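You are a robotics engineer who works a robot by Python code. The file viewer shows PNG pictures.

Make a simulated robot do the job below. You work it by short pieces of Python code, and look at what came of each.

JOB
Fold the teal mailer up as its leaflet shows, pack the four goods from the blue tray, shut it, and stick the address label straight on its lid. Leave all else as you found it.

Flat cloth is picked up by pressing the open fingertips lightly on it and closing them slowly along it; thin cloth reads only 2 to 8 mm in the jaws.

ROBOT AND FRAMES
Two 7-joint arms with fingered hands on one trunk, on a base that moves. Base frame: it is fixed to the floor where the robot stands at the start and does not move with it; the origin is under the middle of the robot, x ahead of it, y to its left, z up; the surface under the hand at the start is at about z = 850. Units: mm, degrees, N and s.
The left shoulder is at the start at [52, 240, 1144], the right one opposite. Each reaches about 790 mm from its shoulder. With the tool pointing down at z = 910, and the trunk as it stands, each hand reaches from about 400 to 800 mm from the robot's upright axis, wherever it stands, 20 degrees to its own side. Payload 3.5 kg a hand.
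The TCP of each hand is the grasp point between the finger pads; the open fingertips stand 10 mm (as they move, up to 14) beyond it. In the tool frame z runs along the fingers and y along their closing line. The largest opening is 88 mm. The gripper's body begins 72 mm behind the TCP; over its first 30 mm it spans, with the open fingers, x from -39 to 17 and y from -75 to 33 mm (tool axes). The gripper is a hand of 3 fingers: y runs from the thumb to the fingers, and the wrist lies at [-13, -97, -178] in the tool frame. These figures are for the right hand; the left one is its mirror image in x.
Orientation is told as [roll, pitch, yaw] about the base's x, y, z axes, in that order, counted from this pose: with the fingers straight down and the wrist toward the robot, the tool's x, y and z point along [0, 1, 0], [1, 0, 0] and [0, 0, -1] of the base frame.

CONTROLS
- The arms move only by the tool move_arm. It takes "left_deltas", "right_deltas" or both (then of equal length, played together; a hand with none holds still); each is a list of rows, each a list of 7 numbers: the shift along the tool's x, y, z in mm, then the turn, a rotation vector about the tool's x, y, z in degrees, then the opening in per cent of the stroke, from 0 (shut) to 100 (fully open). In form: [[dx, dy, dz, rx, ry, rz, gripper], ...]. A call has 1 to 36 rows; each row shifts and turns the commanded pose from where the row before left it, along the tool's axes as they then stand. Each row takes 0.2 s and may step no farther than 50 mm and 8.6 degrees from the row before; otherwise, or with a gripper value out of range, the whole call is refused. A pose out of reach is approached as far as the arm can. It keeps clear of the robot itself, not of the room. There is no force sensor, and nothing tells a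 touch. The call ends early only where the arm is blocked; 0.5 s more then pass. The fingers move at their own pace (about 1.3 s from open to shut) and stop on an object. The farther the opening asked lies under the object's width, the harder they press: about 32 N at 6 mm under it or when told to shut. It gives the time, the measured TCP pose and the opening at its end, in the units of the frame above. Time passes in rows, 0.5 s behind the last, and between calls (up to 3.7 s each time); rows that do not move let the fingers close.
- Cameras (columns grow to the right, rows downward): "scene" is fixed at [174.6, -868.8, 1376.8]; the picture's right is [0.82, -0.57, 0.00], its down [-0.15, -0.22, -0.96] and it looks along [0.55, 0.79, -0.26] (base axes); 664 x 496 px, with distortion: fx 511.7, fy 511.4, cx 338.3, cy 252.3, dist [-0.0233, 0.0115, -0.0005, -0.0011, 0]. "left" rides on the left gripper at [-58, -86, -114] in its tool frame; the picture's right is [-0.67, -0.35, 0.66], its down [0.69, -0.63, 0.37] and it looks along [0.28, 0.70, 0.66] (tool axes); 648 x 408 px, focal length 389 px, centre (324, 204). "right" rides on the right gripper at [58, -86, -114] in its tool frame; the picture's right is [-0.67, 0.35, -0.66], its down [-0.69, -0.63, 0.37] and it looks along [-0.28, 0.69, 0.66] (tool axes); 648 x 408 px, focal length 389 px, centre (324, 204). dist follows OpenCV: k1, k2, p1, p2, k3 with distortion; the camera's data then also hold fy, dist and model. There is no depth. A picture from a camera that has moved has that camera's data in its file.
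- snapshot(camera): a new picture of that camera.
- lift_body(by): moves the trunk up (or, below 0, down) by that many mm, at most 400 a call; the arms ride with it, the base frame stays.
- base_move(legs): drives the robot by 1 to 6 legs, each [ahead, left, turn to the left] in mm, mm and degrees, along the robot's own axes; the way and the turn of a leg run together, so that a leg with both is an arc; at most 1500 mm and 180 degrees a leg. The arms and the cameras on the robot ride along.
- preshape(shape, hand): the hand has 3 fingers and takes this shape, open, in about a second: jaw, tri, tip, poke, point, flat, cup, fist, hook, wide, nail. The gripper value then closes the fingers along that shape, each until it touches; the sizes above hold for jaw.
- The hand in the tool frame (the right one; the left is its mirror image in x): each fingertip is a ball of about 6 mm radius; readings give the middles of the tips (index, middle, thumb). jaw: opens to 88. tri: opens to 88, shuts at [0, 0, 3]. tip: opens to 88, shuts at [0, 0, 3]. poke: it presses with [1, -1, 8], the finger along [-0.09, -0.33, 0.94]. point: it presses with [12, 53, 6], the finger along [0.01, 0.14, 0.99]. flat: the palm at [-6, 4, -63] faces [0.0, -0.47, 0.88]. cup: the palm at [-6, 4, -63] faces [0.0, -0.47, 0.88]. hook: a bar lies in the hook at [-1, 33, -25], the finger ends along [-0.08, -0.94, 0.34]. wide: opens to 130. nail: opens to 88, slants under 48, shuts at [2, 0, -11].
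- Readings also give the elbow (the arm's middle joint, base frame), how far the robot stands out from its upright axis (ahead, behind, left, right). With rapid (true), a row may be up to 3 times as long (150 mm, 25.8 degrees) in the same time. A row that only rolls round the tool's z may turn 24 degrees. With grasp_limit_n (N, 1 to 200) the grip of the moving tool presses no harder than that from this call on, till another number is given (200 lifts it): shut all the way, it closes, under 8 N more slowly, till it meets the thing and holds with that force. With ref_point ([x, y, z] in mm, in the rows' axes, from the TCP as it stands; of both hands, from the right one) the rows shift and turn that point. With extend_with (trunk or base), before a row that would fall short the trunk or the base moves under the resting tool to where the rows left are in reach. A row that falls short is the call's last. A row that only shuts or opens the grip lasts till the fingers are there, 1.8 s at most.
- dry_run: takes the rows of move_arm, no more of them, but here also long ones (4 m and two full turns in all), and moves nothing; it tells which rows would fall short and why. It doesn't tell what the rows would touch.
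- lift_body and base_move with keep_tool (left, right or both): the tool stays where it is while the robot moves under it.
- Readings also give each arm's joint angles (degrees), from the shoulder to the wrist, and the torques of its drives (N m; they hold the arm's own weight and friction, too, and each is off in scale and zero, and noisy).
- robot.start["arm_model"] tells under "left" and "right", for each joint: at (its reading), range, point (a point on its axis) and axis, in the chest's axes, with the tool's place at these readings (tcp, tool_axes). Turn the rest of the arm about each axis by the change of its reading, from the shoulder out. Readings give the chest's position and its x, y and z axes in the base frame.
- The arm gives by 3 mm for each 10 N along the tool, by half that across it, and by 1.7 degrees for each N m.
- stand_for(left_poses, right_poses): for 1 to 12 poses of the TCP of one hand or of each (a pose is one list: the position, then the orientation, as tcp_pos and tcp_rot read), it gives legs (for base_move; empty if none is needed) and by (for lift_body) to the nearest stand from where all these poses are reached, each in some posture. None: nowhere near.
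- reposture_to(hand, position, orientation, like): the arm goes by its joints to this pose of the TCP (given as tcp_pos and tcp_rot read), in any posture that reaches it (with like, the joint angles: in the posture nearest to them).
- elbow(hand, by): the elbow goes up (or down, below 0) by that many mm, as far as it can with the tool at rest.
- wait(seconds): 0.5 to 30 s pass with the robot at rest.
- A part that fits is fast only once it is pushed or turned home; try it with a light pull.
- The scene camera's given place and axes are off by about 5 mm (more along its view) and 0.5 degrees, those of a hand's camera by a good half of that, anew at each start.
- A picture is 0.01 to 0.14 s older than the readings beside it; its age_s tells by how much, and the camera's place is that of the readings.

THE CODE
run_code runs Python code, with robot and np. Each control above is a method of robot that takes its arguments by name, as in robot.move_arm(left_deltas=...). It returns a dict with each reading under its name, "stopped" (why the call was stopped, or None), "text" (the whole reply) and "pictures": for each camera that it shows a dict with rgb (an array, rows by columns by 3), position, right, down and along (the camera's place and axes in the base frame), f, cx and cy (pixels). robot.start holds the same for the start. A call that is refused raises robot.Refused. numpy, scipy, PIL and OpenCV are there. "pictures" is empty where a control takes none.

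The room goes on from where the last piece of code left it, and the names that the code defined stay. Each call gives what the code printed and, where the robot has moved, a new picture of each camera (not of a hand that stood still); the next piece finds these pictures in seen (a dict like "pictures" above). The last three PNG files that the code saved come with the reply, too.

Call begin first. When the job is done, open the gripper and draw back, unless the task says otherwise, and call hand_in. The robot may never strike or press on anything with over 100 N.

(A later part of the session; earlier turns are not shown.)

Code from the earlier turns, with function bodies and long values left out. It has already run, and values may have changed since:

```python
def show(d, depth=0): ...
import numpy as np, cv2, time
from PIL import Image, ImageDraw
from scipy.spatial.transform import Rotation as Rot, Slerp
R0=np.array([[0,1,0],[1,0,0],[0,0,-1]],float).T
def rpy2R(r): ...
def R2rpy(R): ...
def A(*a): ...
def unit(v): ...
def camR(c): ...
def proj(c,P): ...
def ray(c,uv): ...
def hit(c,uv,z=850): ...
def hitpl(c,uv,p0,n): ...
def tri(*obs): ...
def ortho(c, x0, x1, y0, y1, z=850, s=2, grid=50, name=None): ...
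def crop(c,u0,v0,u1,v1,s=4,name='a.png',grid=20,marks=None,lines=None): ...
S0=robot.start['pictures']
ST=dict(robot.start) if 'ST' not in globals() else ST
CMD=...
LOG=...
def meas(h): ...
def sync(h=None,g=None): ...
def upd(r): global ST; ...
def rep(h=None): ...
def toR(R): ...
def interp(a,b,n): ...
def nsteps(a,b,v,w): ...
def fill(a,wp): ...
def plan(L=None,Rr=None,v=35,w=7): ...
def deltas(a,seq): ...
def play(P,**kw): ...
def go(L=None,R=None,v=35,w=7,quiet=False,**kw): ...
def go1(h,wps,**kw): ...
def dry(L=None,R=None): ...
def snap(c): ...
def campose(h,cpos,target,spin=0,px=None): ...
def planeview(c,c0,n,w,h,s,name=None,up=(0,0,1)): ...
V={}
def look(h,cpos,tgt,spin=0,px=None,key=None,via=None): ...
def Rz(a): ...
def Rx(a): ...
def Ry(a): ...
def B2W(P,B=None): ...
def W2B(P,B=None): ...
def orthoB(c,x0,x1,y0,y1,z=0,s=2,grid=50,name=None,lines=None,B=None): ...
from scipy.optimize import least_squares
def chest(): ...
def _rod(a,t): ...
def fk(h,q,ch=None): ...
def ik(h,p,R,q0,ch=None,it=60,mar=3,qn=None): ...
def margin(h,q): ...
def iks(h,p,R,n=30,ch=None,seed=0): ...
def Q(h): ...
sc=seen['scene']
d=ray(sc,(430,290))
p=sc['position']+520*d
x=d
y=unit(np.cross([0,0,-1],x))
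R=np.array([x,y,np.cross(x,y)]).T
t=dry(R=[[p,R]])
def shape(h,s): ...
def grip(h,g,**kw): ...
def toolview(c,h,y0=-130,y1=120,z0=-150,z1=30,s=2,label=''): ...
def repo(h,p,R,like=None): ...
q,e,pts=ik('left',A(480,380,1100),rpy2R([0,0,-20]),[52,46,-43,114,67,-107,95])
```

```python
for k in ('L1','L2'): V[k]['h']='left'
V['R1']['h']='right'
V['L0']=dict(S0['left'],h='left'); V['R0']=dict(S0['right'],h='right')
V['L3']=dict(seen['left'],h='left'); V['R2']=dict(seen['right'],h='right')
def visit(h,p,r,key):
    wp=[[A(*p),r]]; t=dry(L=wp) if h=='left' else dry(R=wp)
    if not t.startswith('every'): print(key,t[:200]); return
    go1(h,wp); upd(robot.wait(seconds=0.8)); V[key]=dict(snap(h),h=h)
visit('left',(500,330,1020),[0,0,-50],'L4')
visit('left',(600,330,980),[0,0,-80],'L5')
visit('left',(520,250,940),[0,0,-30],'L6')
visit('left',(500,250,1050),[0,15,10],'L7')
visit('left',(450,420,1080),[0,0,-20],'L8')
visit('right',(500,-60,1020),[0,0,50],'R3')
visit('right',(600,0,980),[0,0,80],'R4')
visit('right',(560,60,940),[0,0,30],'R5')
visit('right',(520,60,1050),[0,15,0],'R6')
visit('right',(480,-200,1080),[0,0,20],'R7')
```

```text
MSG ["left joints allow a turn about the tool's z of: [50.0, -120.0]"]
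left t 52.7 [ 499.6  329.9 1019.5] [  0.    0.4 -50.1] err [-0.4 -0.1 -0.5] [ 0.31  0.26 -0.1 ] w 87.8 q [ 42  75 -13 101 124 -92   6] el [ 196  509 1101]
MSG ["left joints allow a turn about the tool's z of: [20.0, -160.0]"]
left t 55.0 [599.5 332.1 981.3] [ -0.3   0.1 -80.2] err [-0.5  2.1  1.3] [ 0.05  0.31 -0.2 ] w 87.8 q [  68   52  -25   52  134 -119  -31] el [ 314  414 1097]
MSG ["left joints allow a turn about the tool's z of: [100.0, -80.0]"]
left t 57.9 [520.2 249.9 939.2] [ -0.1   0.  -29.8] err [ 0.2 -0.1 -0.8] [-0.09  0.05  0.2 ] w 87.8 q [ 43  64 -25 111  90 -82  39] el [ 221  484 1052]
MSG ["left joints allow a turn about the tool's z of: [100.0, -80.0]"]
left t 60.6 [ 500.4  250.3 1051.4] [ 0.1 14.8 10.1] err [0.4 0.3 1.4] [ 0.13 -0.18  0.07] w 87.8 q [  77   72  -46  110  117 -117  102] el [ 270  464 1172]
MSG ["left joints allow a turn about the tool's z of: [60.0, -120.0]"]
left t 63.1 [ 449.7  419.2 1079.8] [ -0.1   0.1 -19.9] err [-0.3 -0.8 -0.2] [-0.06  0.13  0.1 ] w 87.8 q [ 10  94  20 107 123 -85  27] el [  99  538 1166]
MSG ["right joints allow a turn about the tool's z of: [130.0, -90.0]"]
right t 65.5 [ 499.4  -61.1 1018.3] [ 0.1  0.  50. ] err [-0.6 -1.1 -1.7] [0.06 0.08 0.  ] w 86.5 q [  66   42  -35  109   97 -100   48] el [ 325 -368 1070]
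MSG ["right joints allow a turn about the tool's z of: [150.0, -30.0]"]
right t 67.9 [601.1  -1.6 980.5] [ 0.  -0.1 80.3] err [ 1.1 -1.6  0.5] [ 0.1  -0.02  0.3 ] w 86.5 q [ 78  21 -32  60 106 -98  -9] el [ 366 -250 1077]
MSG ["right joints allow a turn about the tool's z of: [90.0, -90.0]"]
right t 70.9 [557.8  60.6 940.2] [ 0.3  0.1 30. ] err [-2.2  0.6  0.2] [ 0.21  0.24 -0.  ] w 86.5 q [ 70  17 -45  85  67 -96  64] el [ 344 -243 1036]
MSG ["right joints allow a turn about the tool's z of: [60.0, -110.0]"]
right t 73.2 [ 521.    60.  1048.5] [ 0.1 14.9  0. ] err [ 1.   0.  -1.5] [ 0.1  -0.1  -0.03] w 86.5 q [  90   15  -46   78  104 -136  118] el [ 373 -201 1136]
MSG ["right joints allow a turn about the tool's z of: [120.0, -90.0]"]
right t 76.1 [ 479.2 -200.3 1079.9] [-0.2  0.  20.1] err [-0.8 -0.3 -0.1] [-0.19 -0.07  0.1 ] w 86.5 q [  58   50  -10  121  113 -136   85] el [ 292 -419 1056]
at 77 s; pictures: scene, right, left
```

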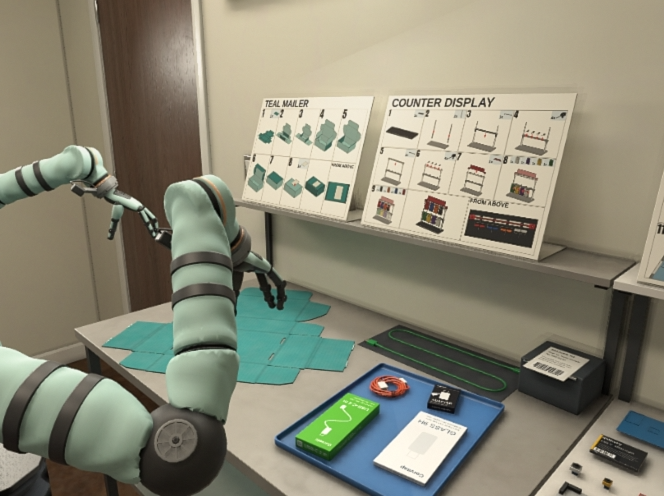

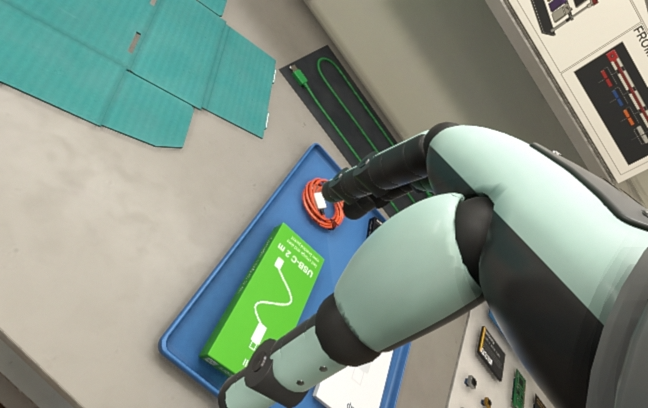

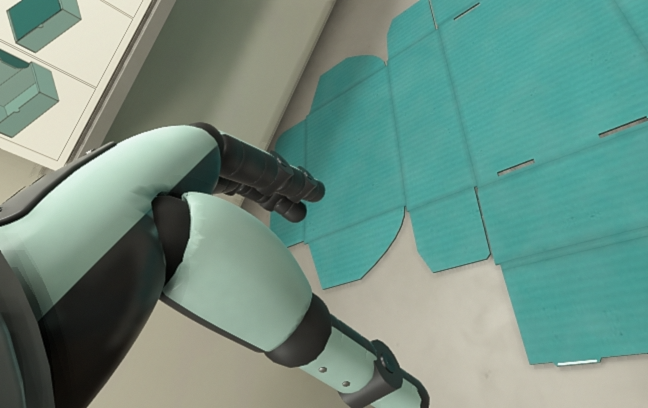

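```python
from scipy.ndimage import gaussian_filter1d, map_coordinates
V['S']=dict(snap('scene'),h='scene'); V['S']=dict(S0['scene'],h='scene')
polyL=np.array([(0,170),(110,125),(215,110),(335,175),(330,230),(290,232),(345,300),(440,380),(440,408),(0,408)])
mL=np.zeros((408,648),np.uint8); cv2.fillPoly(mL,[polyL],1); mR=mL[:,::-1].copy()
mS=np.zeros((496,664),np.uint8); mS[:352,:215]=1
MASK={'left':mL,'right':mR,'scene':mS}
G0=dict(D=79,W=123,XF=158,We=120,Le=194,S3=284.5,XL=157,XT=309,XE=380,WL=112,WW=180,Wt=107,S1=205.2)
GK=list(G0)
def segs():
    S=[]
    for s in (1,-1):
        for a in range(-100,101,20): S.append(('c',0,s,'D',a))
        for a in (-70,-10,0,10,70): S.append(('c',1,s,'W',a))
        for a in (-60,-40,-20,0,20,40,60): S.append(('d',1,s,'S1',a))
        for a in (95,110,125,140,-95,-110,-125,-140): S.append(('c',1,s,'We',a))
        for a in (95,110,125,-95,-110,-125): S.append(('e',1,s,'Le',a))
        for a in range(175,295,20): S.append(('c',1,s,'WL',a))
        for a in (-66,-12,0,12,66): S.append(('e',1,s,'S3',a))
        for a in (235,250,265): S.append(('e',1,s,'WW',a))
        for a in (325,345): S.append(('e',1,s,'Wt',a))
    for a in range(-100,101,20): S+= [('c',0,1,'XL',a),('c',0,1,'XT',a*.9),('e',0,1,'XE',a*.75)]
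    for a in (25,45,65,85,105): S+=[('e',0,-1,'XF',a),('e',0,-1,'XF',-a)]
    return S
def corr(c,x):
    # x: shift (camera axes, mm), turn (camera axes, deg)
    M=camR(c); M2=Rot.from_rotvec(x[3:],degrees=True).as_matrix().T@M
    return dict(c,position=np.array(c['position'])+M.T@x[:3],right=M2[0],down=M2[1],along=M2[2])
def unpack(x): return {'left':x[0:6],'right':x[6:12],'scene':x[12:18]},x[18:21],x[21],dict(zip(GK,x[22:]))
def measure(x,rng):
    cx,B,zt,G=unpack(x); obs={}
    for k,c0 in V.items():
        c=corr(c0,cx[c0['h']]); im=c['rgb'].astype(float); lum=im[...,1]; te=im[...,1]-im[...,0]; L=[]
        for kind,ax,s,key,a in segs():
            t=np.arange(-rng-4,rng+4.01,.25); al=np.arange(-6,6.1,1.5)
            P=np.zeros((len(al),len(t),3)); P[...,ax]=s*(G[key]+t)[None]; P[...,1-ax]=(a+al)[:,None]
            uv=proj(c,P@Rz(B[2]).T+A(B[0],B[1],zt)); h,w=lum.shape
            if uv.min()<2 or uv[...,0].max()>w-2 or uv[...,1].max()>h-2: continue
            if MASK[c0['h']][uv[...,1].astype(int),uv[...,0].astype(int)].any(): continue
            sm=lambda I: map_coordinates(I,[uv[...,1]-.5,uv[...,0]-.5],order=1).mean(0)
            if kind=='c': pr=gaussian_filter1d(sm(lum),5,order=2,mode='nearest'); th=.012
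            elif kind=='d': 
                q=gaussian_filter1d(sm(lum),5,order=2,mode='nearest'); pr=np.roll(q,13)+np.roll(q,-13); th=.02
            else: pr=-gaussian_filter1d(sm(te),3,order=1,mode='nearest'); th=1
            i=16+np.argmax(pr[16:-16])
            if pr[i]<th or i in (16,len(t)-17): continue
            L.append((ax,s,GK.index(key),uv[len(al)//2,i]))
        if L: obs[k]=L
    return obs
def rays(c,uv):
    xy=np.stack([(uv[:,0]-c['cx'])/c['f'],(uv[:,1]-c['cy'])/c.get('fy',c['f'])],-1)
    if 'dist' in c: xy=cv2.undistortPoints(xy[:,None],np.eye(3),np.array(c['dist'],float))[:,0]
    return np.c_[xy,np.ones(len(xy))]@camR(c)
def resid(x,obs,det=False):
    cx,B,zt,G=unpack(x); out={}
    for k,L in obs.items():
        c=corr(V[k],cx[V[k]['h']]); uv=np.array([l[3] for l in L]); d=rays(c,uv); t=(zt-c['position'][2])/d[:,2]
        P=(c['position']+d*t[:,None]-A(B[0],B[1],0))@Rz(B[2]); ax=np.array([l[0] for l in L]); s=np.array([l[1] for l in L]); g=x[22:][[l[2] for l in L]]
        out[k]=(P[np.arange(len(L)),ax]*s-g)/(0.3+t/700)
    if det: return out
    pri=np.r_[x[0:3]/3,x[3:6]/.3,x[6:9]/3,x[9:12]/.3,x[12:15]/6,x[15:18]/.5]*2
    return np.r_[np.concatenate(list(out.values())),pri]
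x=np.r_[np.zeros(18),587,172,44.5,852,[G0[k] for k in GK]]
x[12:18]=0
for rng in (6,6,5,3,2.5):
    obs=measure(x,rng)
    if rng==6: obs.pop('S',None)
    r=least_squares(resid,x,args=(obs,),loss='soft_l1'); x=r.x
    if rng==6:
        pass
    print(rng,sum(map(len,obs.values())),np.median(np.abs(r.fun)))
cx,B,zt,G=unpack(x); print(cx,B,zt,{k:round(v,1) for k,v in G.items()})
print({k:(len(v),np.median(np.abs(v)).round(2)) for k,v in resid(x,obs,True).items()})
XC=x
```

```text
6 854 0.4923780308932994
6 868 0.5368454491235224
5 932 0.48464033005629503
3 971 0.4682582976044481
2.5 976 0.4580505211401362
{'left': array([-0.66, -0.31, -0.38,  0.04, -0.27, -0.25]), 'right': array([ 3.39,  2.1 ,  0.1 ,  0.01, -0.22,  0.16]), 'scene': array([-0.86, -0.75,  4.03, -0.21, -0.12, -0.16])} [585.82 172.64  44.04] 854.3737872310661 {'D': np.float64(78.7), 'W': np.float64(122.8), 'XF': np.float64(156.5), 'We': np.float64(119.4), 'Le': np.float64(194.0), 'S3': np.float64(283.0), 'XL': np.float64(156.4), 'XT': np.float64(310.2), 'XE': np.float64(382.0), 'WL': np.float64(111.3), 'WW': np.float64(180.3), 'Wt': np.float64(106.6), 'S1': np.float64(204.1)}
{'L1': (73, np.float64(0.49)), 'L2': (61, np.float64(0.28)), 'R1': (53, np.float64(0.78)), 'L0': (58, np.float64(0.36)), 'R0': (39, np.float64(0.42)), 'L3': (67, np.float64(0.66)), 'R2': (33, np.float64(0.5)), 'L4': (58, np.float64(0.39)), 'L5': (45, np.float64(0.64)), 'L6': (28, np.float64(0.91)), 'L7': (62, np.float64(0.32)), 'L8': (69, np.float64(0.22)), 'R3': (70, np.float64(0.65)), 'R4': (58, np.float64(0.57)), 'R5': (33, np.float64(0.34)), 'R6': (45, np.float64(0.98)), 'R7': (31, np.float64(0.99)), 'S': (93, np.float64(0.22))}
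at 77 s; pictures: none, as the robot has not moved
```

```python
CX=cx
def fix(c,h): return dict(corr(c,CX[h]),h=h)
def snap(h): return fix(robot.snapshot(camera=h)['pictures'][h],h)
def cam(h): return fix(seen[h],h)
BOX=[585.8,172.6,44.04]; ZT=852
def tips(h):
    p,R=meas(h); return p+np.array(ST[h+'_fingertips'])@R.T
ims=[]
for h,u0 in (('left',260),('right',290)):
    c=snap(h); im=crop(c,u0,150,u0+100,240,s=5,name=None)
    for T in tips(h)[:2]:
        u,v=proj(c,T); rr=6*388.6/np.linalg.norm(T-c['position']); cv2.circle(im,(int((u-u0)*5),int((v-150)*5)),int(rr*5),(255,0,255),1)
    ims.append(im)
Image.fromarray(np.hstack(ims)).save('a.png')
sc=fix(S0['scene'],'scene')
for n,uv in dict(FL=(74,329),BL=(268,276),F2=(280,487),BR=(612,398),R2=(530,495)).items(): print(n,hit(sc,uv,852))
crop(sc,215,180,335,290,s=5,name='b.png')
crop(fix(V['L2'],'left'),0,0,330,200,s=3,name='c.png');
```

```text
FL [300.2  471.68 852.  ]
BL [894.3  581.36 852.  ]
F2 [ 459.23 -308.1   852.  ]
BR [1092.35 -456.53  852.  ]
R2 [ 743.35 -524.44  852.  ]
at 77 s; pictures: a.png, b.png, c.png
```

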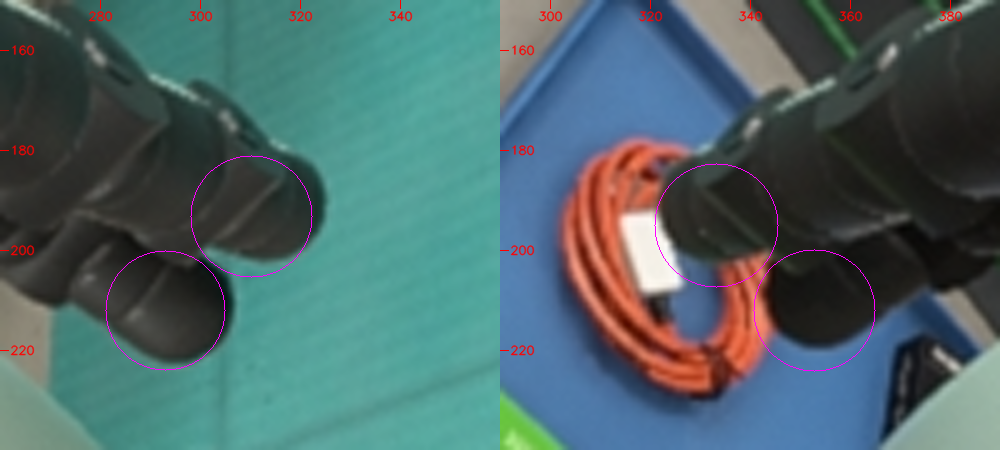

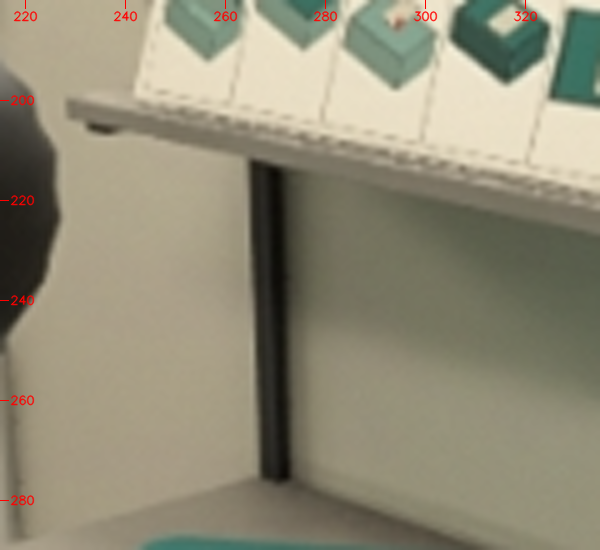

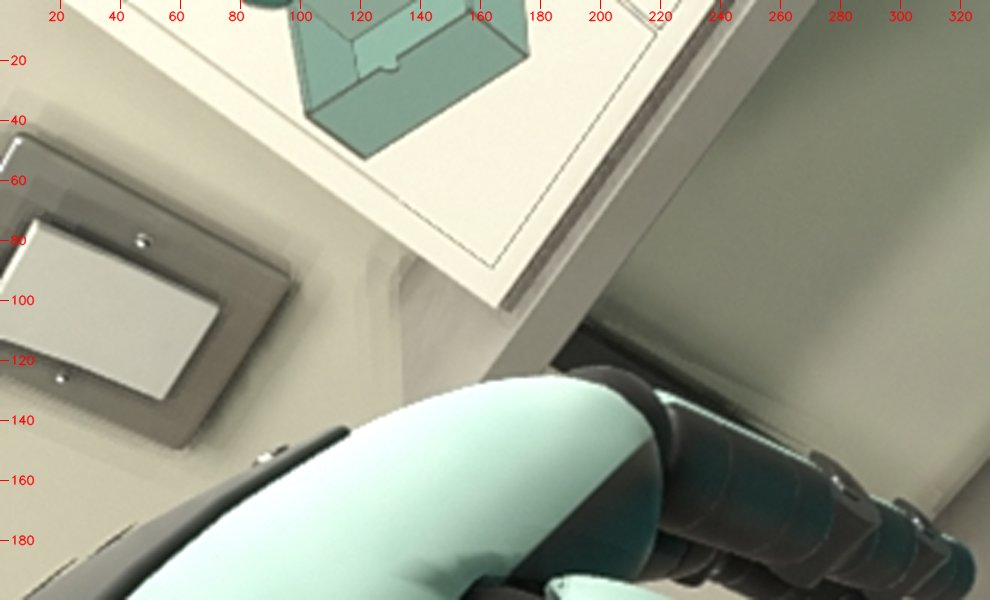

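```python
TAB=[300.2,471.7,np.degrees(np.arctan2(459.2-300.2,471.7+308.1))]; print(TAB)
ny=Rz(TAB[2])[:,1]
for uv in ((228.5,200),(229,204)): P=hitpl(sc,uv,[300,472,0],ny); print('shelf',P,W2B(P,TAB))
print('blank',W2B([585.8,172.6,852],TAB),'BL',W2B([894,581,852],TAB))
import io,contextlib
def play(P,**kw):
    n=len(next(iter(P.values()))); r=None
    for i in range(0,n,36):
        args={h+'_deltas':deltas(CMD[h],P[h][i:i+36]) for h in P}
        r=upd(robot.move_arm(**args,**kw)); LOG.append(r['text'])
        for h in P: CMD[h]=list(P[h][i:i+36][-1])
        extra=[l for l in r['text'].split('\n') if not any(l.startswith(k) for k in ('time','left_','right_','trunk travel','robot x','stands out','chest ','left joints allow','right joints allow'))]
        if extra: print('MSG',extra)
        if r.get('stopped'):
            for h in P: sync(h)
            return False
    return True
shape('right','poke')
go(R=[[A(500,-50,900),[0,0,20]]]); go(R=[[A(500,-50,868)]],v=10)
def probe(h,n,step=1):
    for i in range(n):
        go1(h,[[CMD[h][0]-A(0,0,step)]],quiet=True)
        print('cmd %.1f'%CMD[h][0][2],'meas',ST[h+'_tcp_pos'],'tips z',tips(h)[:,2],ST[h+'_fingertips'][0],A(*ST[h+'_joint torques']))
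probe('right',10)
```

```text
[300.2, 471.7, np.float64(11.524543557236756)]
shelf [ 765.88  566.99 1118.3 ] [475.33   0.33 266.3 ]
shelf [ 766.84  567.19 1106.08] [476.31   0.33 254.08]
blank [ 220.09 -350.13    0.  ] BL [603.67 -11.54   0.  ]
right t 81.2 [498.6 -48.6 898. ] [ 0.  0. 20.] err [-1.4  1.4 -2. ] [ 0. -0.  0.] w 0.2 q [  45   20  -31  112   61 -116   71] el [ 271 -300  932]
right t 82.3 [500.3 -50.4 868.3] [ 0.  0. 20.] err [ 0.3 -0.4  0.3] [ 0. -0.  0.] w 0.2 q [  42   21  -33  110   56 -109   67] el [ 260 -303  923]
cmd 867.0 meas [500.4, -50.5, 867.8] tips z [864.5 906.3 901.9] [1.6, 0.6, 3.3] [12.86  1.1   4.25  4.07 -0.08  0.18 -0.09]
cmd 866.0 meas [500.0, -51.2, 866.3] tips z [863.  904.8 900.4] [1.6, 0.6, 3.3] [12.64  0.34  4.03  3.95 -0.12  0.08  0.01]
cmd 865.0 meas [500.2, -50.2, 866.1] tips z [862.8 904.6 900.2] [1.6, 0.6, 3.3] [12.07  1.11  4.24  4.45 -0.08  0.15 -0.05]
cmd 864.0 meas [501.2, -49.5, 865.6] tips z [862.3 904.1 899.7] [1.6, 0.6, 3.3] [12.68  0.56  4.1   3.98 -0.1   0.18 -0.07]
cmd 863.0 meas [499.9, -50.2, 863.7] tips z [860.4 902.2 897.8] [1.6, 0.6, 3.3] [11.99  0.35  4.16  4.24 -0.08  0.13 -0.04]
cmd 862.0 meas [499.9, -50.3, 861.9] tips z [858.6 900.4 896. ] [1.6, 0.6, 3.3] [12.67  0.6   4.05  4.07 -0.12  0.17 -0.08]
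cmd 861.0 meas [500.6, -49.9, 860.9] tips z [857.6 899.4 895. ] [1.6, 0.6, 3.3] [12.85  0.29  4.08  4.   -0.11  0.19 -0.1 ]
cmd 860.0 meas [500.6, -51.2, 860.0] tips z [856.7 898.5 894.1] [1.6, 0.6, 3.3] [11.92  1.02  4.27  4.48 -0.04  0.19 -0.09]
cmd 859.0 meas [499.8, -50.1, 859.0] tips z [855.7 897.5 893.1] [1.6, 0.6, 3.3] [11.26  0.16  3.68  4.19  0.01  0.15 -0.03]
cmd 858.0 meas [500.1, -50.0, 858.8] tips z [856.6 897.3 892.9] [1.8, 1.1, 2.2] [10.94  0.51  3.18  3.11  0.11  0.04 -0.13]
at 88 s; pictures: scene, right
```

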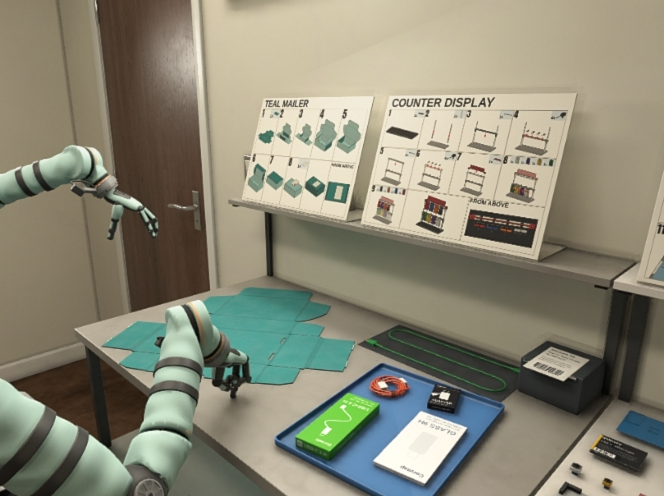

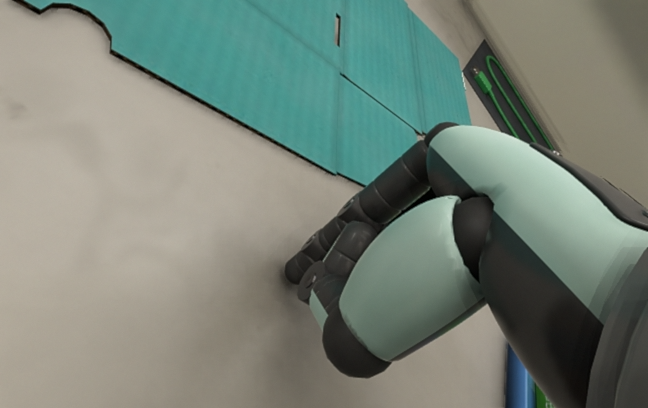

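```python
probe('right',3)
probe('right',3,step=0)
go(R=[[A(500,-50,890)]],v=10); print(ST['right_fingertips'],ST['right_joint torques'])
shape('right','nail'); grip('right',50); print(ST['right_fingertips'],ST['right_width'])
go(R=[[A(500,-50,856)]],v=10)
probe('right',12)
print(ST['right_fingertips'])
c=snap('right'); crop(c,180,150,420,400,s=3,name='a.png')
```

```text
cmd 857.0 meas [500.3, -49.9, 858.7] tips z [856.5 897.2 892.8] [1.8, 1.1, 2.2] [ 8.37 -0.32  1.64  2.7   0.47  0.22  0.  ]
cmd 856.0 meas [500.4, -50.5, 859.0] tips z [857.7  897.5  893.08] [2.3, 0.2, 1.3] [ 9.15  0.9   2.26  2.62  0.37 -0.02 -0.11]
cmd 855.0 meas [499.6, -50.2, 858.8] tips z [856.81 897.29 892.89] [1.8, 1.1, 2.0] [ 7.03  0.04  0.79  1.45  0.6  -0.03 -0.12]
cmd 855.0 meas [499.9, -50.1, 858.7] tips z [856.71 897.17 892.8 ] [1.8, 1.1, 2.0] [ 6.9   0.02  0.66  1.67  0.69 -0.07 -0.17]
cmd 855.0 meas [500.7, -49.5, 855.1] tips z [855.41 893.59 889.21] [3.1, -5.4, -0.3] [ 9.09  1.35  2.84  2.92  0.14 -0.07 -0.14]
cmd 855.0 meas [498.6, -49.2, 856.6] tips z [857.82 895.09 890.51] [3.9, -8.0, -1.2] [10.21  0.9   3.22  3.76  0.04 -0.01 -0.09]
right t 92.7 [500.5 -49.9 890.1] [ 0.   0.1 20. ] err [0.5 0.1 0.1] [-0.03  0.09  0.  ] w 0.2 q [  44   21  -31  111   59 -114   69] el [ 266 -302  927]
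[[1.3, -1.1, 1.8], [-7.9, -2.7, -38.5], [5.3, -3.0, -33.9]] [13.07, 0.35, 3.89, 4.34, -0.02, 0.09, -0.02]
[[1.2, 27.9, -10.8], [-8.7, -2.9, -39.9], [1.5, -27.7, -11.1]] 43.8
right t 96.5 [499.7 -50.  856.7] [ 0.   0.1 20. ] err [-0.3  0.   0.7] [-0.03  0.09  0.  ] w 43.8 q [  41   21  -34  109   53 -106   66] el [ 251 -307  918]
cmd 855.0 meas [500.4, -51.1, 853.8] tips z [864.55 893.71 864.95] [1.2, 27.9, -10.8] [12.73  0.93  4.25  4.21 -0.09  0.19 -0.09]
cmd 854.0 meas [499.6, -49.8, 854.2] tips z [864.95 894.11 865.35] [1.2, 27.9, -10.8] [11.88  0.33  4.11  4.17 -0.1   0.14 -0.01]
cmd 853.0 meas [499.5, -50.0, 853.6] tips z [864.35 893.51 864.75] [1.2, 27.9, -10.8] [12.63  0.27  4.03  4.14 -0.1   0.15 -0.07]
cmd 852.0 meas [500.1, -50.3, 852.4] tips z [863.15 892.31 863.55] [1.2, 27.9, -10.8] [12.44  0.54  4.13  4.31 -0.07  0.17 -0.05]
cmd 851.0 meas [499.6, -49.5, 851.1] tips z [861.85 891.01 862.25] [1.2, 27.9, -10.8] [12.63  0.33  3.95  4.24 -0.11  0.08  0.01]
cmd 850.0 meas [500.0, -49.4, 850.6] tips z [861.35 890.51 861.75] [1.2, 27.9, -10.8] [12.09  1.04  4.1   4.27 -0.08  0.15 -0.04]
cmd 849.0 meas [499.7, -49.6, 849.7] tips z [860.45 889.61 860.85] [1.2, 27.9, -10.8] [11.83  1.04  4.2   4.4  -0.06  0.13 -0.06]
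cmd 848.0 meas [499.3, -49.1, 849.2] tips z [859.95 889.11 860.35] [1.2, 27.9, -10.8] [11.72  0.29  4.08  4.43 -0.1   0.15 -0.03]
cmd 847.0 meas [499.8, -48.7, 848.6] tips z [859.35 888.51 859.75] [1.2, 27.9, -10.8] [12.64  0.41  4.1   4.14 -0.1   0.18 -0.07]
cmd 846.0 meas [500.3, -49.5, 846.4] tips z [857.15 886.29 857.55] [1.2, 27.9, -10.8] [11.79  1.01  4.21  4.45 -0.1   0.15 -0.07]
cmd 845.0 meas [499.6, -49.5, 846.0] tips z [856.8  885.88 857.1 ] [1.2, 27.9, -10.8] [10.71  0.86  3.25  3.65  0.03  0.12 -0.1 ]
cmd 844.0 meas [499.5, -49.4, 845.9] tips z [856.9 885.8 857.7] [-0.5, 27.9, -11.0] [10.95  0.63  3.29  3.1  -0.02  0.01 -0.13]
[[-0.5, 27.9, -11.0], [-8.7, -2.9, -39.9], [-0.3, -29.4, -11.8]]
at 103 s; pictures: scene, right, a.png
```

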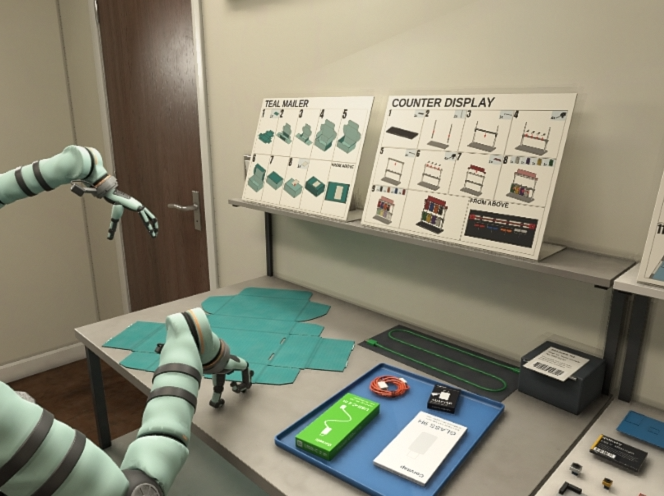

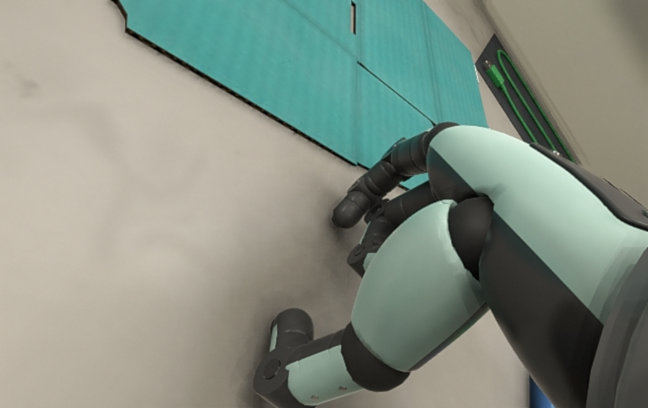

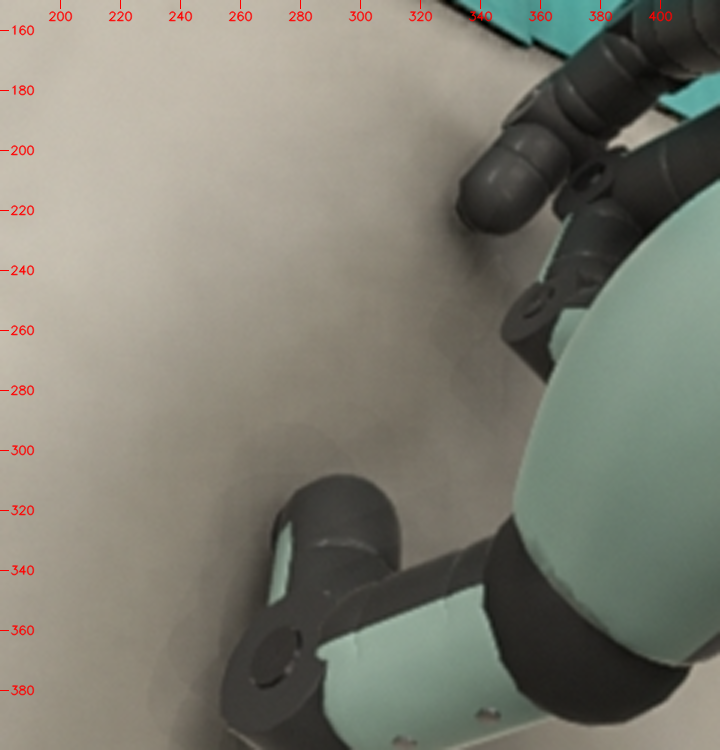

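```python
ZT=850
def RB(yaw,pitch=0,roll=0): return Rz(BOX[2]+yaw)@Ry(pitch)@Rx(roll)@R0
def at(Pb,R,pt=(0,0,0),g=None): return [B2W(Pb)-R@np.array(pt,float),R,g]
def mir(h,p): return A(*p) if h=='right' else A(-p[0],p[1],p[2])
THN=A(1.5,-27.7,-11.1); IXN=A(1.2,27.9,-10.8)
def tq(h): return A(*ST[h+'_joint torques'])
def force(h,t0):
    # force on the hand (base frame) from the change of the joint torques
    p,R,pts,axs=fk(h,Q(h)); J=np.cross(axs,(p-pts)/1000); w=A(2,2,6,4,15,15,15)
    return -np.linalg.lstsq(J*w[:,None],(tq(h)-t0)*w,rcond=None)[0]
def tB(h): return W2B(tips(h))
go(R=[[CMD['right'][0]+A(0,0,40)]],v=15,quiet=True)
Rr=RB(0,-7); Rl=RB(-70)
L=[at((0,50,70),Rl,g=50)]; Rw=[at((-172,-50,40),Rr,THN)]
print(dry(L,Rw)); go(L,Rw)
go([at((0,50,17),Rl)],[at((-172,-50,12),Rr,THN)],v=12); TL0=tq('left'); TR0=tq('right')
for z in (14,12,11,10,9):
    go([at((0,50,z),Rl)],quiet=True); print(z,tB('left')[:,2],force('left',TL0))
for z in (8,7,6,5):
    go(R=[at((-172,-50,z),Rr,THN)],quiet=True); print(z,tB('right')[2],force('right',TR0))
```

```text
every row is in reach
left fingertips at the last pose, as now bent (base frame): [[593.0, 183.0, 918.0], [600.0, 195.0, 917.0], [506.0, 230.0, 919.0]]
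right fingertips at the last pose, as now bent (base frame): [[537.0, 55.0, 897.0], [518.0, 25.0, 922.0], [497.0, 15.0, 891.0]]
left t 105.8 [551.5 208.3 919.2] [ -0.2   0.1 -25.7] err [ 0.46 -0.24 -0.8 ] [-0.14  0.18  0.26] w 42.3 q [ 50  56 -34 105  80 -82  46] el [ 257  447 1041]
right t 105.8 [518.5  35.9 882.5] [ 0.  -6.9 43.9] err [-0.19 -0.16  0.14] [-0.07  0.07 -0.14] w 44.1 q [ 50  17 -37  99  57 -87  40] el [ 289 -275  943]
left t 107.9 [552.9 208.5 868.3] [ -0.2  -0.3 -25.8] err [ 1.86 -0.04  1.3 ] [-0.31 -0.18  0.16] w 44.1 q [ 45  53 -35 102  73 -76  42] el [ 247  442 1014]
right t 107.9 [518.8  35.1 855.1] [ 0.1 -7.  43.9] err [ 0.11 -0.96  0.74] [ 0.07  0.07 -0.13] w 44.1 q [ 48  17 -38  97  54 -82  37] el [ 276 -273  932]
14 [10.06 10.81 12.45] [-0.   -0.12  0.12]
12 [ 9.16  9.91 11.55] [ 0.37 -0.29  0.51]
11 [ 9.81  9.66 11.2 ] [-0.28  0.02  3.23]
10 [ 9.71  9.56 11.1 ] [ 0.43 -0.38  3.32]
9 [9.21 9.46 9.7 ] [-0.76 -0.22  7.8 ]
8 [-176.09  -51.27    9.93] [ 0.1   0.04 -0.29]
7 [-174.83  -50.26    6.83] [-0.28 -0.51  0.46]
6 [-174.97  -50.4     6.53] [-0.52 -0.53  0.53]
5 [-172.76  -52.07    6.85] [-1.15 -0.88  3.98]
at 112 s; pictures: scene, right, left
```

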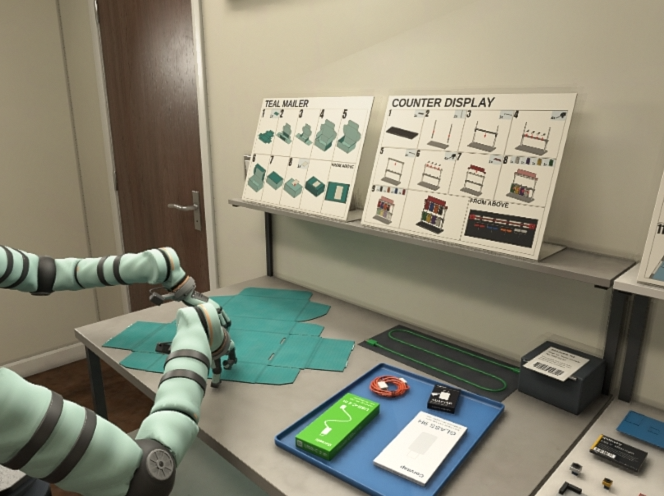

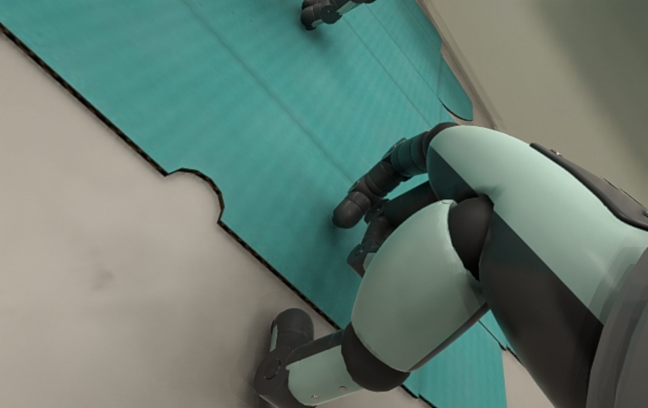

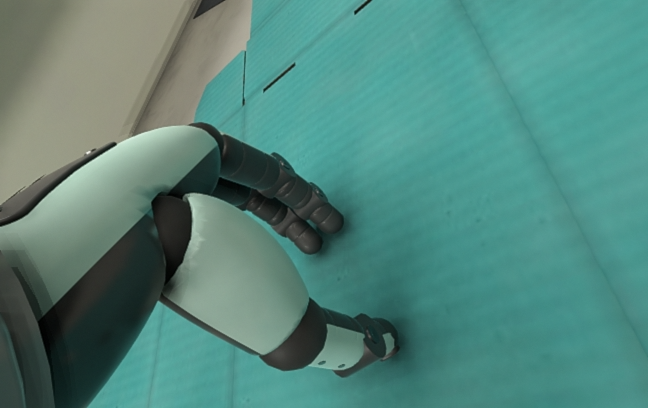

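```python
for X in (-168,-165,-162,-159,-156,-153,-150):
    go(R=[at((X,-50,5.3),Rr,THN)],quiet=True); F=force('right',TR0)@Rz(BOX[2]); print(X,tB('right')[2],F,ST['right_fingertips'][2])
    if F[0]<-8: break
```

```text
-168 [-170.52  -51.14    6.12] [-1.4  -0.11  3.66] [0.3, -28.2, -12.1]
-165 [-166.14  -50.95    6.03] [-1.51 -0.05  1.73] [0.3, -28.2, -12.1]
-162 [-163.65  -52.29    5.99] [-2.31 -0.04  3.28] [-0.4, -28.6, -10.5]
-159 [-160.9   -51.89    5.69] [-3.57 -0.22  3.44] [-0.4, -28.6, -10.5]
-156 [-157.91  -52.26    6.14] [-4.9  -0.63  3.9 ] [-0.4, -28.6, -10.5]
-153 [-154.95  -52.5     6.69] [-5.72 -1.07  4.4 ] [-0.4, -28.6, -10.5]
-150 [-153.29  -51.28    7.44] [-6.   -1.    3.88] [0.5, -28.9, -11.9]
at 117 s; pictures: scene, right
```

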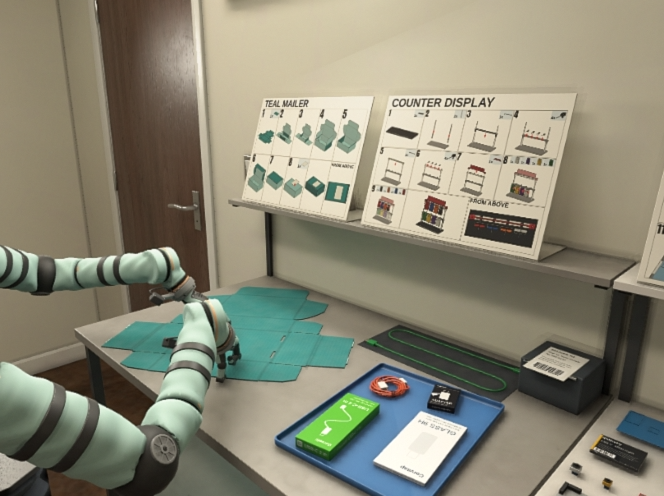

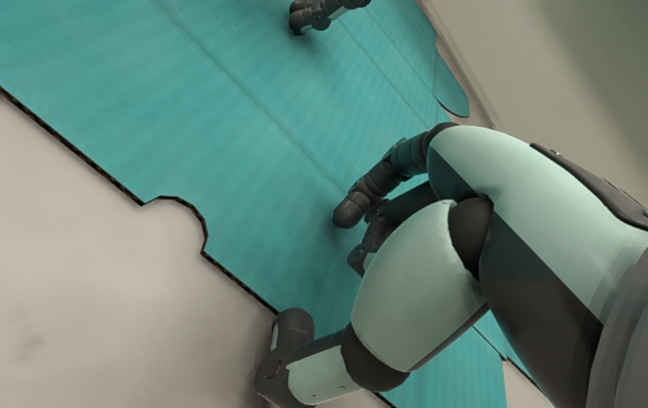

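```python
for X,z in ((-150,8),(-150,11),(-149,15),(-148,20)):
    go(R=[at((X,-50,z),Rr,THN)],quiet=True); F=force('right',TR0)@Rz(BOX[2]); print(X,tB('right')[2],F,ST['right_fingertips'][2])
c=snap('right'); crop(c,160,180,420,408,s=3,name='a.png')
```

```text
-150 [-153.98  -51.1     7.99] [-3.13 -1.34  1.09] [0.1, -30.2, -11.5]
-150 [-151.13  -50.16    9.85] [-1.83 -0.6  -0.89] [1.1, -28.4, -11.4]
-149 [-149.81  -50.55   14.89] [ 0.34 -0.13 -0.29] [0.9, -28.1, -11.7]
-148 [-150.52  -50.76   21.22] [-0.74 -0.09  0.12] [1.1, -29.4, -12.8]
at 119 s; pictures: scene, right, a.png
```

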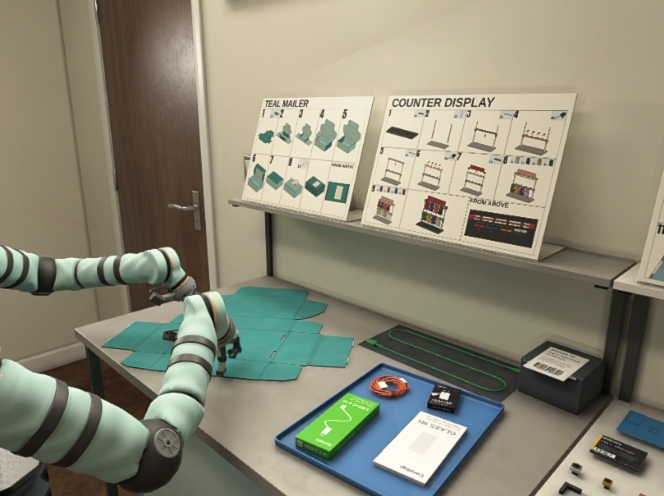

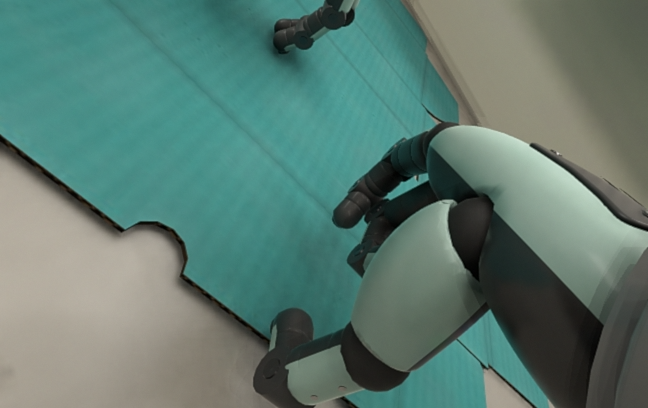

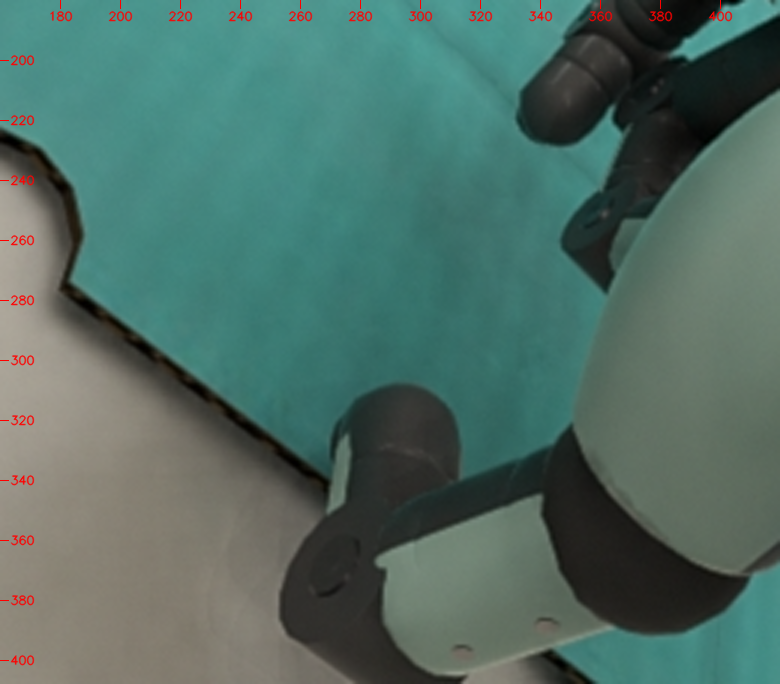

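```python
lib5=r'''
TH=2.8; D=78.7; W=122.8; WE=119.4; XL=156.4; XT=310.2; WL=111.3; S1=201.; S2=207.4; S3=283.
def _m(P,sx,sy): return [(x*sx,y*sy) for x,y in P]
_ear=[(81.5,WE),(81.5,191),(85,194),(139,194),(151.5,168),(154.5,WE)]
_wing=[(159.5,WL),(163,126),(171,140),(184,154),(202,168),(224,180.3),(279,180.3),(303,WL)]
PAN={'base':(None,None,None,[(D,W),(D,-W),(-D,-W),(-D,W)]),
 'F':('base',(-D,0),(0,1),[(-D,WE),(-XL,WE),(-XL,11),(-148.6,7.8),(-145.4,0),(-148.6,-7.8),(-XL,-11),(-XL,-WE),(-D,-WE)]),
 'B':('base',(D,0),(0,-1),[(D,WE),(XL,WE),(XL,-WE),(D,-WE)]),
 'lid':('B',(XL,0),(0,-1),[(XL,WL),(XT,WL),(XT,-WL),(XL,-WL)]),
 'T':('lid',(XT,0),(0,-1),[(XT,106.6),(362,106.6),(376,101),(382,87),(382,-87),(376,-101),(362,-106.6),(XT,-106.6)])}
for n,s in (('L',1),('R',-1)):
    PAN['fe'+n]=('F',(0,s*WE),(s,0),_m(_ear,-1,s)); PAN['be'+n]=('B',(0,s*WE),(s,0),_m(_ear,1,s))
    PAN['s'+n]=('base',(0,s*W),(s,0),_m([(80.5,W),(80.5,S1),(-80.5,S1),(-80.5,W)],1,s))
    PAN['b'+n]=('s'+n,(0,s*S1),(s,0),_m([(76.5,S1),(76.5,S2),(-76.5,S2),(-76.5,S1)],1,s))
    PAN['i'+n]=('b'+n,(0,s*S2),(s,0),_m([(76.5,S2),(74,S3),(-74,S3),(-76.5,S2)],1,s))
    PAN['w'+n]=('lid',(0,s*WL),(s,0),_m(_wing,1,s))
if 'ANG' not in globals(): ANG={k:0. for k in PAN if k!='base'}
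def ptf(n,ang):
    par,p0,ax,_=PAN[n]
    if par is None: return np.eye(3),np.zeros(3)
    R,t=ptf(par,ang); Ri=_rod(A(ax[0],ax[1],0),np.radians(ang[n])); o=A(p0[0],p0[1],TH/2)
    return R@Ri,t+R@(o-Ri@o)
def pp(n,xy,dz=0,ang=None,**kw):
    # box-frame place of a flat-blank point; dz from the mid plane toward the inner face
    a={**(ANG if ang is None else ang),**kw}; R,t=ptf(n,a); xy=np.array(xy,float)
    P=np.concatenate([xy,np.full(xy.shape[:-1]+(1,),TH/2+dz)],-1); return P@R.T+t
def wire(ang=None,B=None,dz=0):
    out=[]
    for n,v in PAN.items():
        P=np.array(v[3]+v[3][:1],float); P=np.vstack([np.linspace(P[i],P[i+1],6) for i in range(len(P)-1)]); out.append(B2W(pp(n,P,dz,ang),B))
    for s in (1,-1):
        for x0,x1 in ((26,58),(-26,-58)): out.append(B2W(pp('base',[(x0,s*114.3),(x1,s*114.3),(x1,s*118.8),(x0,s*118.8),(x0,s*114.3)],TH/2,ang),B))
    return out
def over(c,box=None,s=1.5,name='a.png',gam=.8,wirefr=True,grid=40,marks=None):
    h,w=c['rgb'].shape[:2]; u0,v0,u1,v1=box or (0,0,w,h)
    c2=dict(c,rgb=(255*(c['rgb']/255.)**gam).astype(np.uint8))
    im=crop(c2,u0,v0,u1,v1,s=s,name=None,grid=grid,marks=marks)
    if wirefr:
        ov=im.copy()
        for L in wire():
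            uv=proj(c,L); ok=(np.abs(uv)<3000).all(1); q=((uv-[u0,v0])*s*8).astype(np.int32)
            for i in range(len(q)-1):
                if ok[i] and ok[i+1]: cv2.line(ov,tuple(map(int,q[i])),tuple(map(int,q[i+1])),(255,0,255),1,cv2.LINE_AA,3)
        im=cv2.addWeighted(im,.4,ov,.6,0)
    if name: Image.fromarray(im).save(name)
    return im
def fitpts(obs,free,pose=True,apply=True):
    # obs: (camera, pixel, panel, flat xy[, dz]); flat xy may be a pair of points (a line)
    global BOX
    def un(x):
        B=list(x[:3]) if pose else BOX; return B,{**ANG,**dict(zip(free,x[3 if pose else 0:]))}
    def res(x):
        B,a=un(x); r=[]
        for o in obs:
            c,uv,n,xy=o[:4]; dz=o[4] if len(o)>4 else 0; q=proj(c,B2W(pp(n,xy,dz,a),B))
            if q.ndim==1: r+=list(q-np.array(uv))
            else:
                d=unit(q[1]-q[0]); e=np.array(uv)-q[0]; r.append(d[0]*e[1]-d[1]*e[0])
        return np.r_[r,(x-x0)*.01]
    x0=np.array((list(BOX) if pose else [])+[ANG[k] for k in free],float); r=least_squares(res,x0); B,a=un(r.x)
    print('fit',np.round(B,1),{k:round(float(a[k]),1) for k in free},'res',np.round(r.fun[:-len(x0)],1))
    if apply: BOX=[float(b) for b in B]; ANG.update(a)
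'''
open('lib5.py','w').write(lib5); exec(lib5)
cr=snap('right'); cl=snap('left'); cs=snap('scene')
over(cr,name='a.png'); over(cl,name='b.png'); over(cs,(90,270,370,400),s=4,name='c.png');
```

```text
at 119 s; pictures: a.png, b.png, c.png
```

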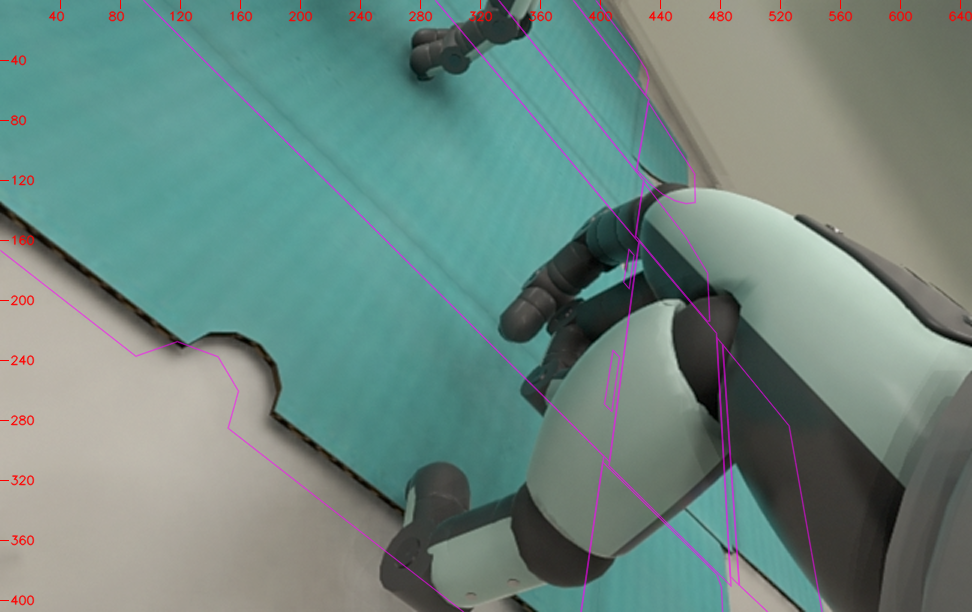

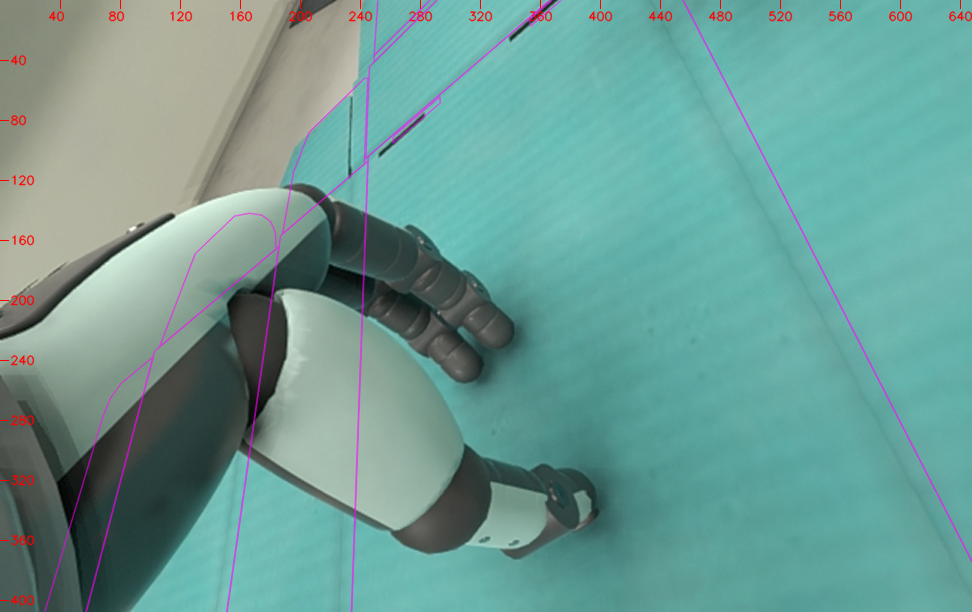

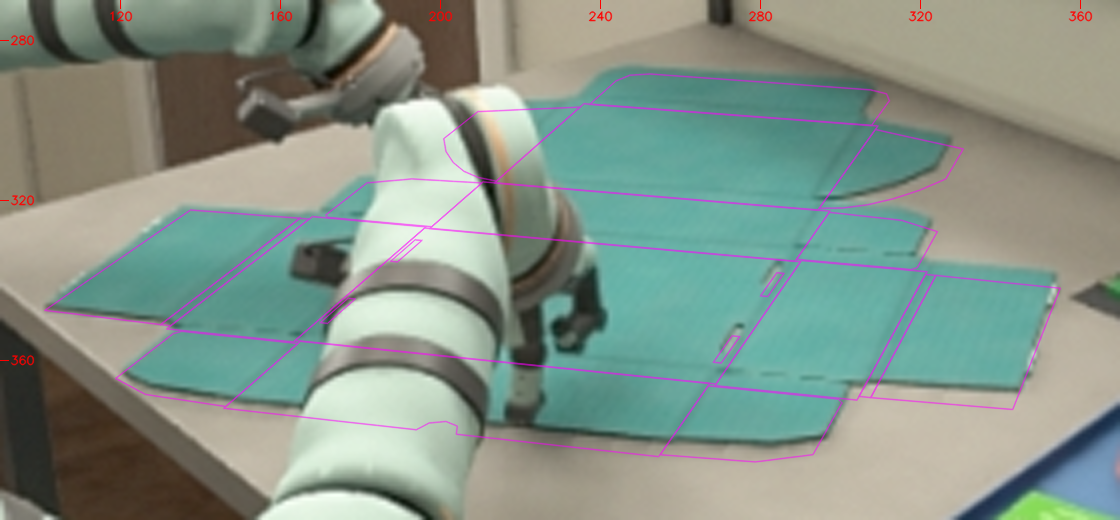

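```python
h2=TH/2
def cp(box,s,x,y): return (box[0]+x/s,box[1]+y/s)
bs=(90,270,370,400)
fitpts([(cr,(122,229),'F',(-XL,11),h2),(cr,(182,274),'F',(-XL,-11),h2),(cr,(0,134),'F',[(-XL,11),(-XL,100)],h2),(cr,(355,404),'F',[(-XL,11),(-XL,100)],h2),
 (cr,(267,150),'base',[(-D,0),(-D,50)],h2),(cr,(160,50),'base',[(-D,0),(-D,50)],h2),
 (cl,(480,100),'base',[(-D,0),(-D,50)],h2),(cl,(633,380),'base',[(-D,0),(-D,50)],h2),(cl,(252,103),'base',(58,-116.5),h2),(cl,(282,77),'base',(26,-116.5),h2),(cl,(340,27),'base',(-26,-116.5),h2),
 (cs,cp(bs,4,1057,272),'iR',(74,-S3),h2),(cs,cp(bs,4,1020,387),'iR',(-74,-S3),h2),(cs,cp(bs,4,47,308),'iL',(-74,S3),h2)],['F'])
print(tB('right'),tB('left'))
```

```text
fit [590.2 178.2  46.1] {'F': 1.1} res [ 1.3 -0.3 -0.  -0.6  0.6  1.   1.7 -0.7  2.8 -1.2 -0.3  1.5 -0.2  0.8 -0.9  0.1  0.3  0.2  0.3  1.1 -0.8  0.5]
[[-102.32  -49.85   26.42]
 [-136.7   -56.76   51.35]
 [-159.31  -46.1    21.22]] [[ -1.45  20.21   9.15]
 [ 11.53  24.6    9.85]
 [-15.87  73.9    9.35]]
at 119 s; pictures: none, as the robot has not moved
```

```python
go(L=[[CMD['left'][0]-A(0,0,1.5)]],quiet=True); print(force('left',TL0),tB('left'))
Rr=RB(0,-7)
go(R=[at((-172,-40,18),Rr,THN),at((-172,-40,10),Rr,THN)],v=10,quiet=True); TR0=tq('right')
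def Fb(h,t0): return force(h,t0)@Rz(BOX[2])
for X,z in ((-171,6),(-168,5.5),(-165,5.5),(-162,5.5),(-160,5.5),(-158,5.5),(-156,5.5),(-154,5.5)):
    go(R=[at((X,-40,z),Rr,THN)],quiet=True); F=Fb('right',TR0); print(X,tB('right')[2],F,ST['right_fingertips'][2])
    if F[0]<-4.5: break
c=snap('right'); over(c,(160,180,420,408),s=3,name='a.png');
```

```text
[-0.45  0.09  9.83] [[ -1.52  20.14   8.95]
 [ 11.46  24.53   9.65]
 [-14.57  75.75   9.35]]
-171 [-173.18  -39.66    7.08] [ 0.96 -0.24  0.28] [0.6, -28.1, -12.5]
-168 [-169.39  -41.43    7.58] [-1.15  0.21  2.48] [0.6, -28.1, -12.5]
-165 [-168.1   -40.99    7.58] [-1.76 -0.29  3.79] [0.1, -29.4, -12.5]
-162 [-165.53  -39.81    5.94] [-2.62  0.09  3.46] [-0.1, -29.0, -11.1]
-160 [-161.11  -41.47    6.94] [-1.85 -0.43  2.93] [-0.1, -29.0, -11.1]
-158 [-161.48  -41.28    7.47] [-4.33  0.02  3.29] [0.8, -29.5, -11.2]
-156 [-160.35  -40.45    6.42] [-5.23 -0.19  3.1 ] [0.8, -29.5, -11.2]
at 125 s; pictures: scene, right, a.png
```

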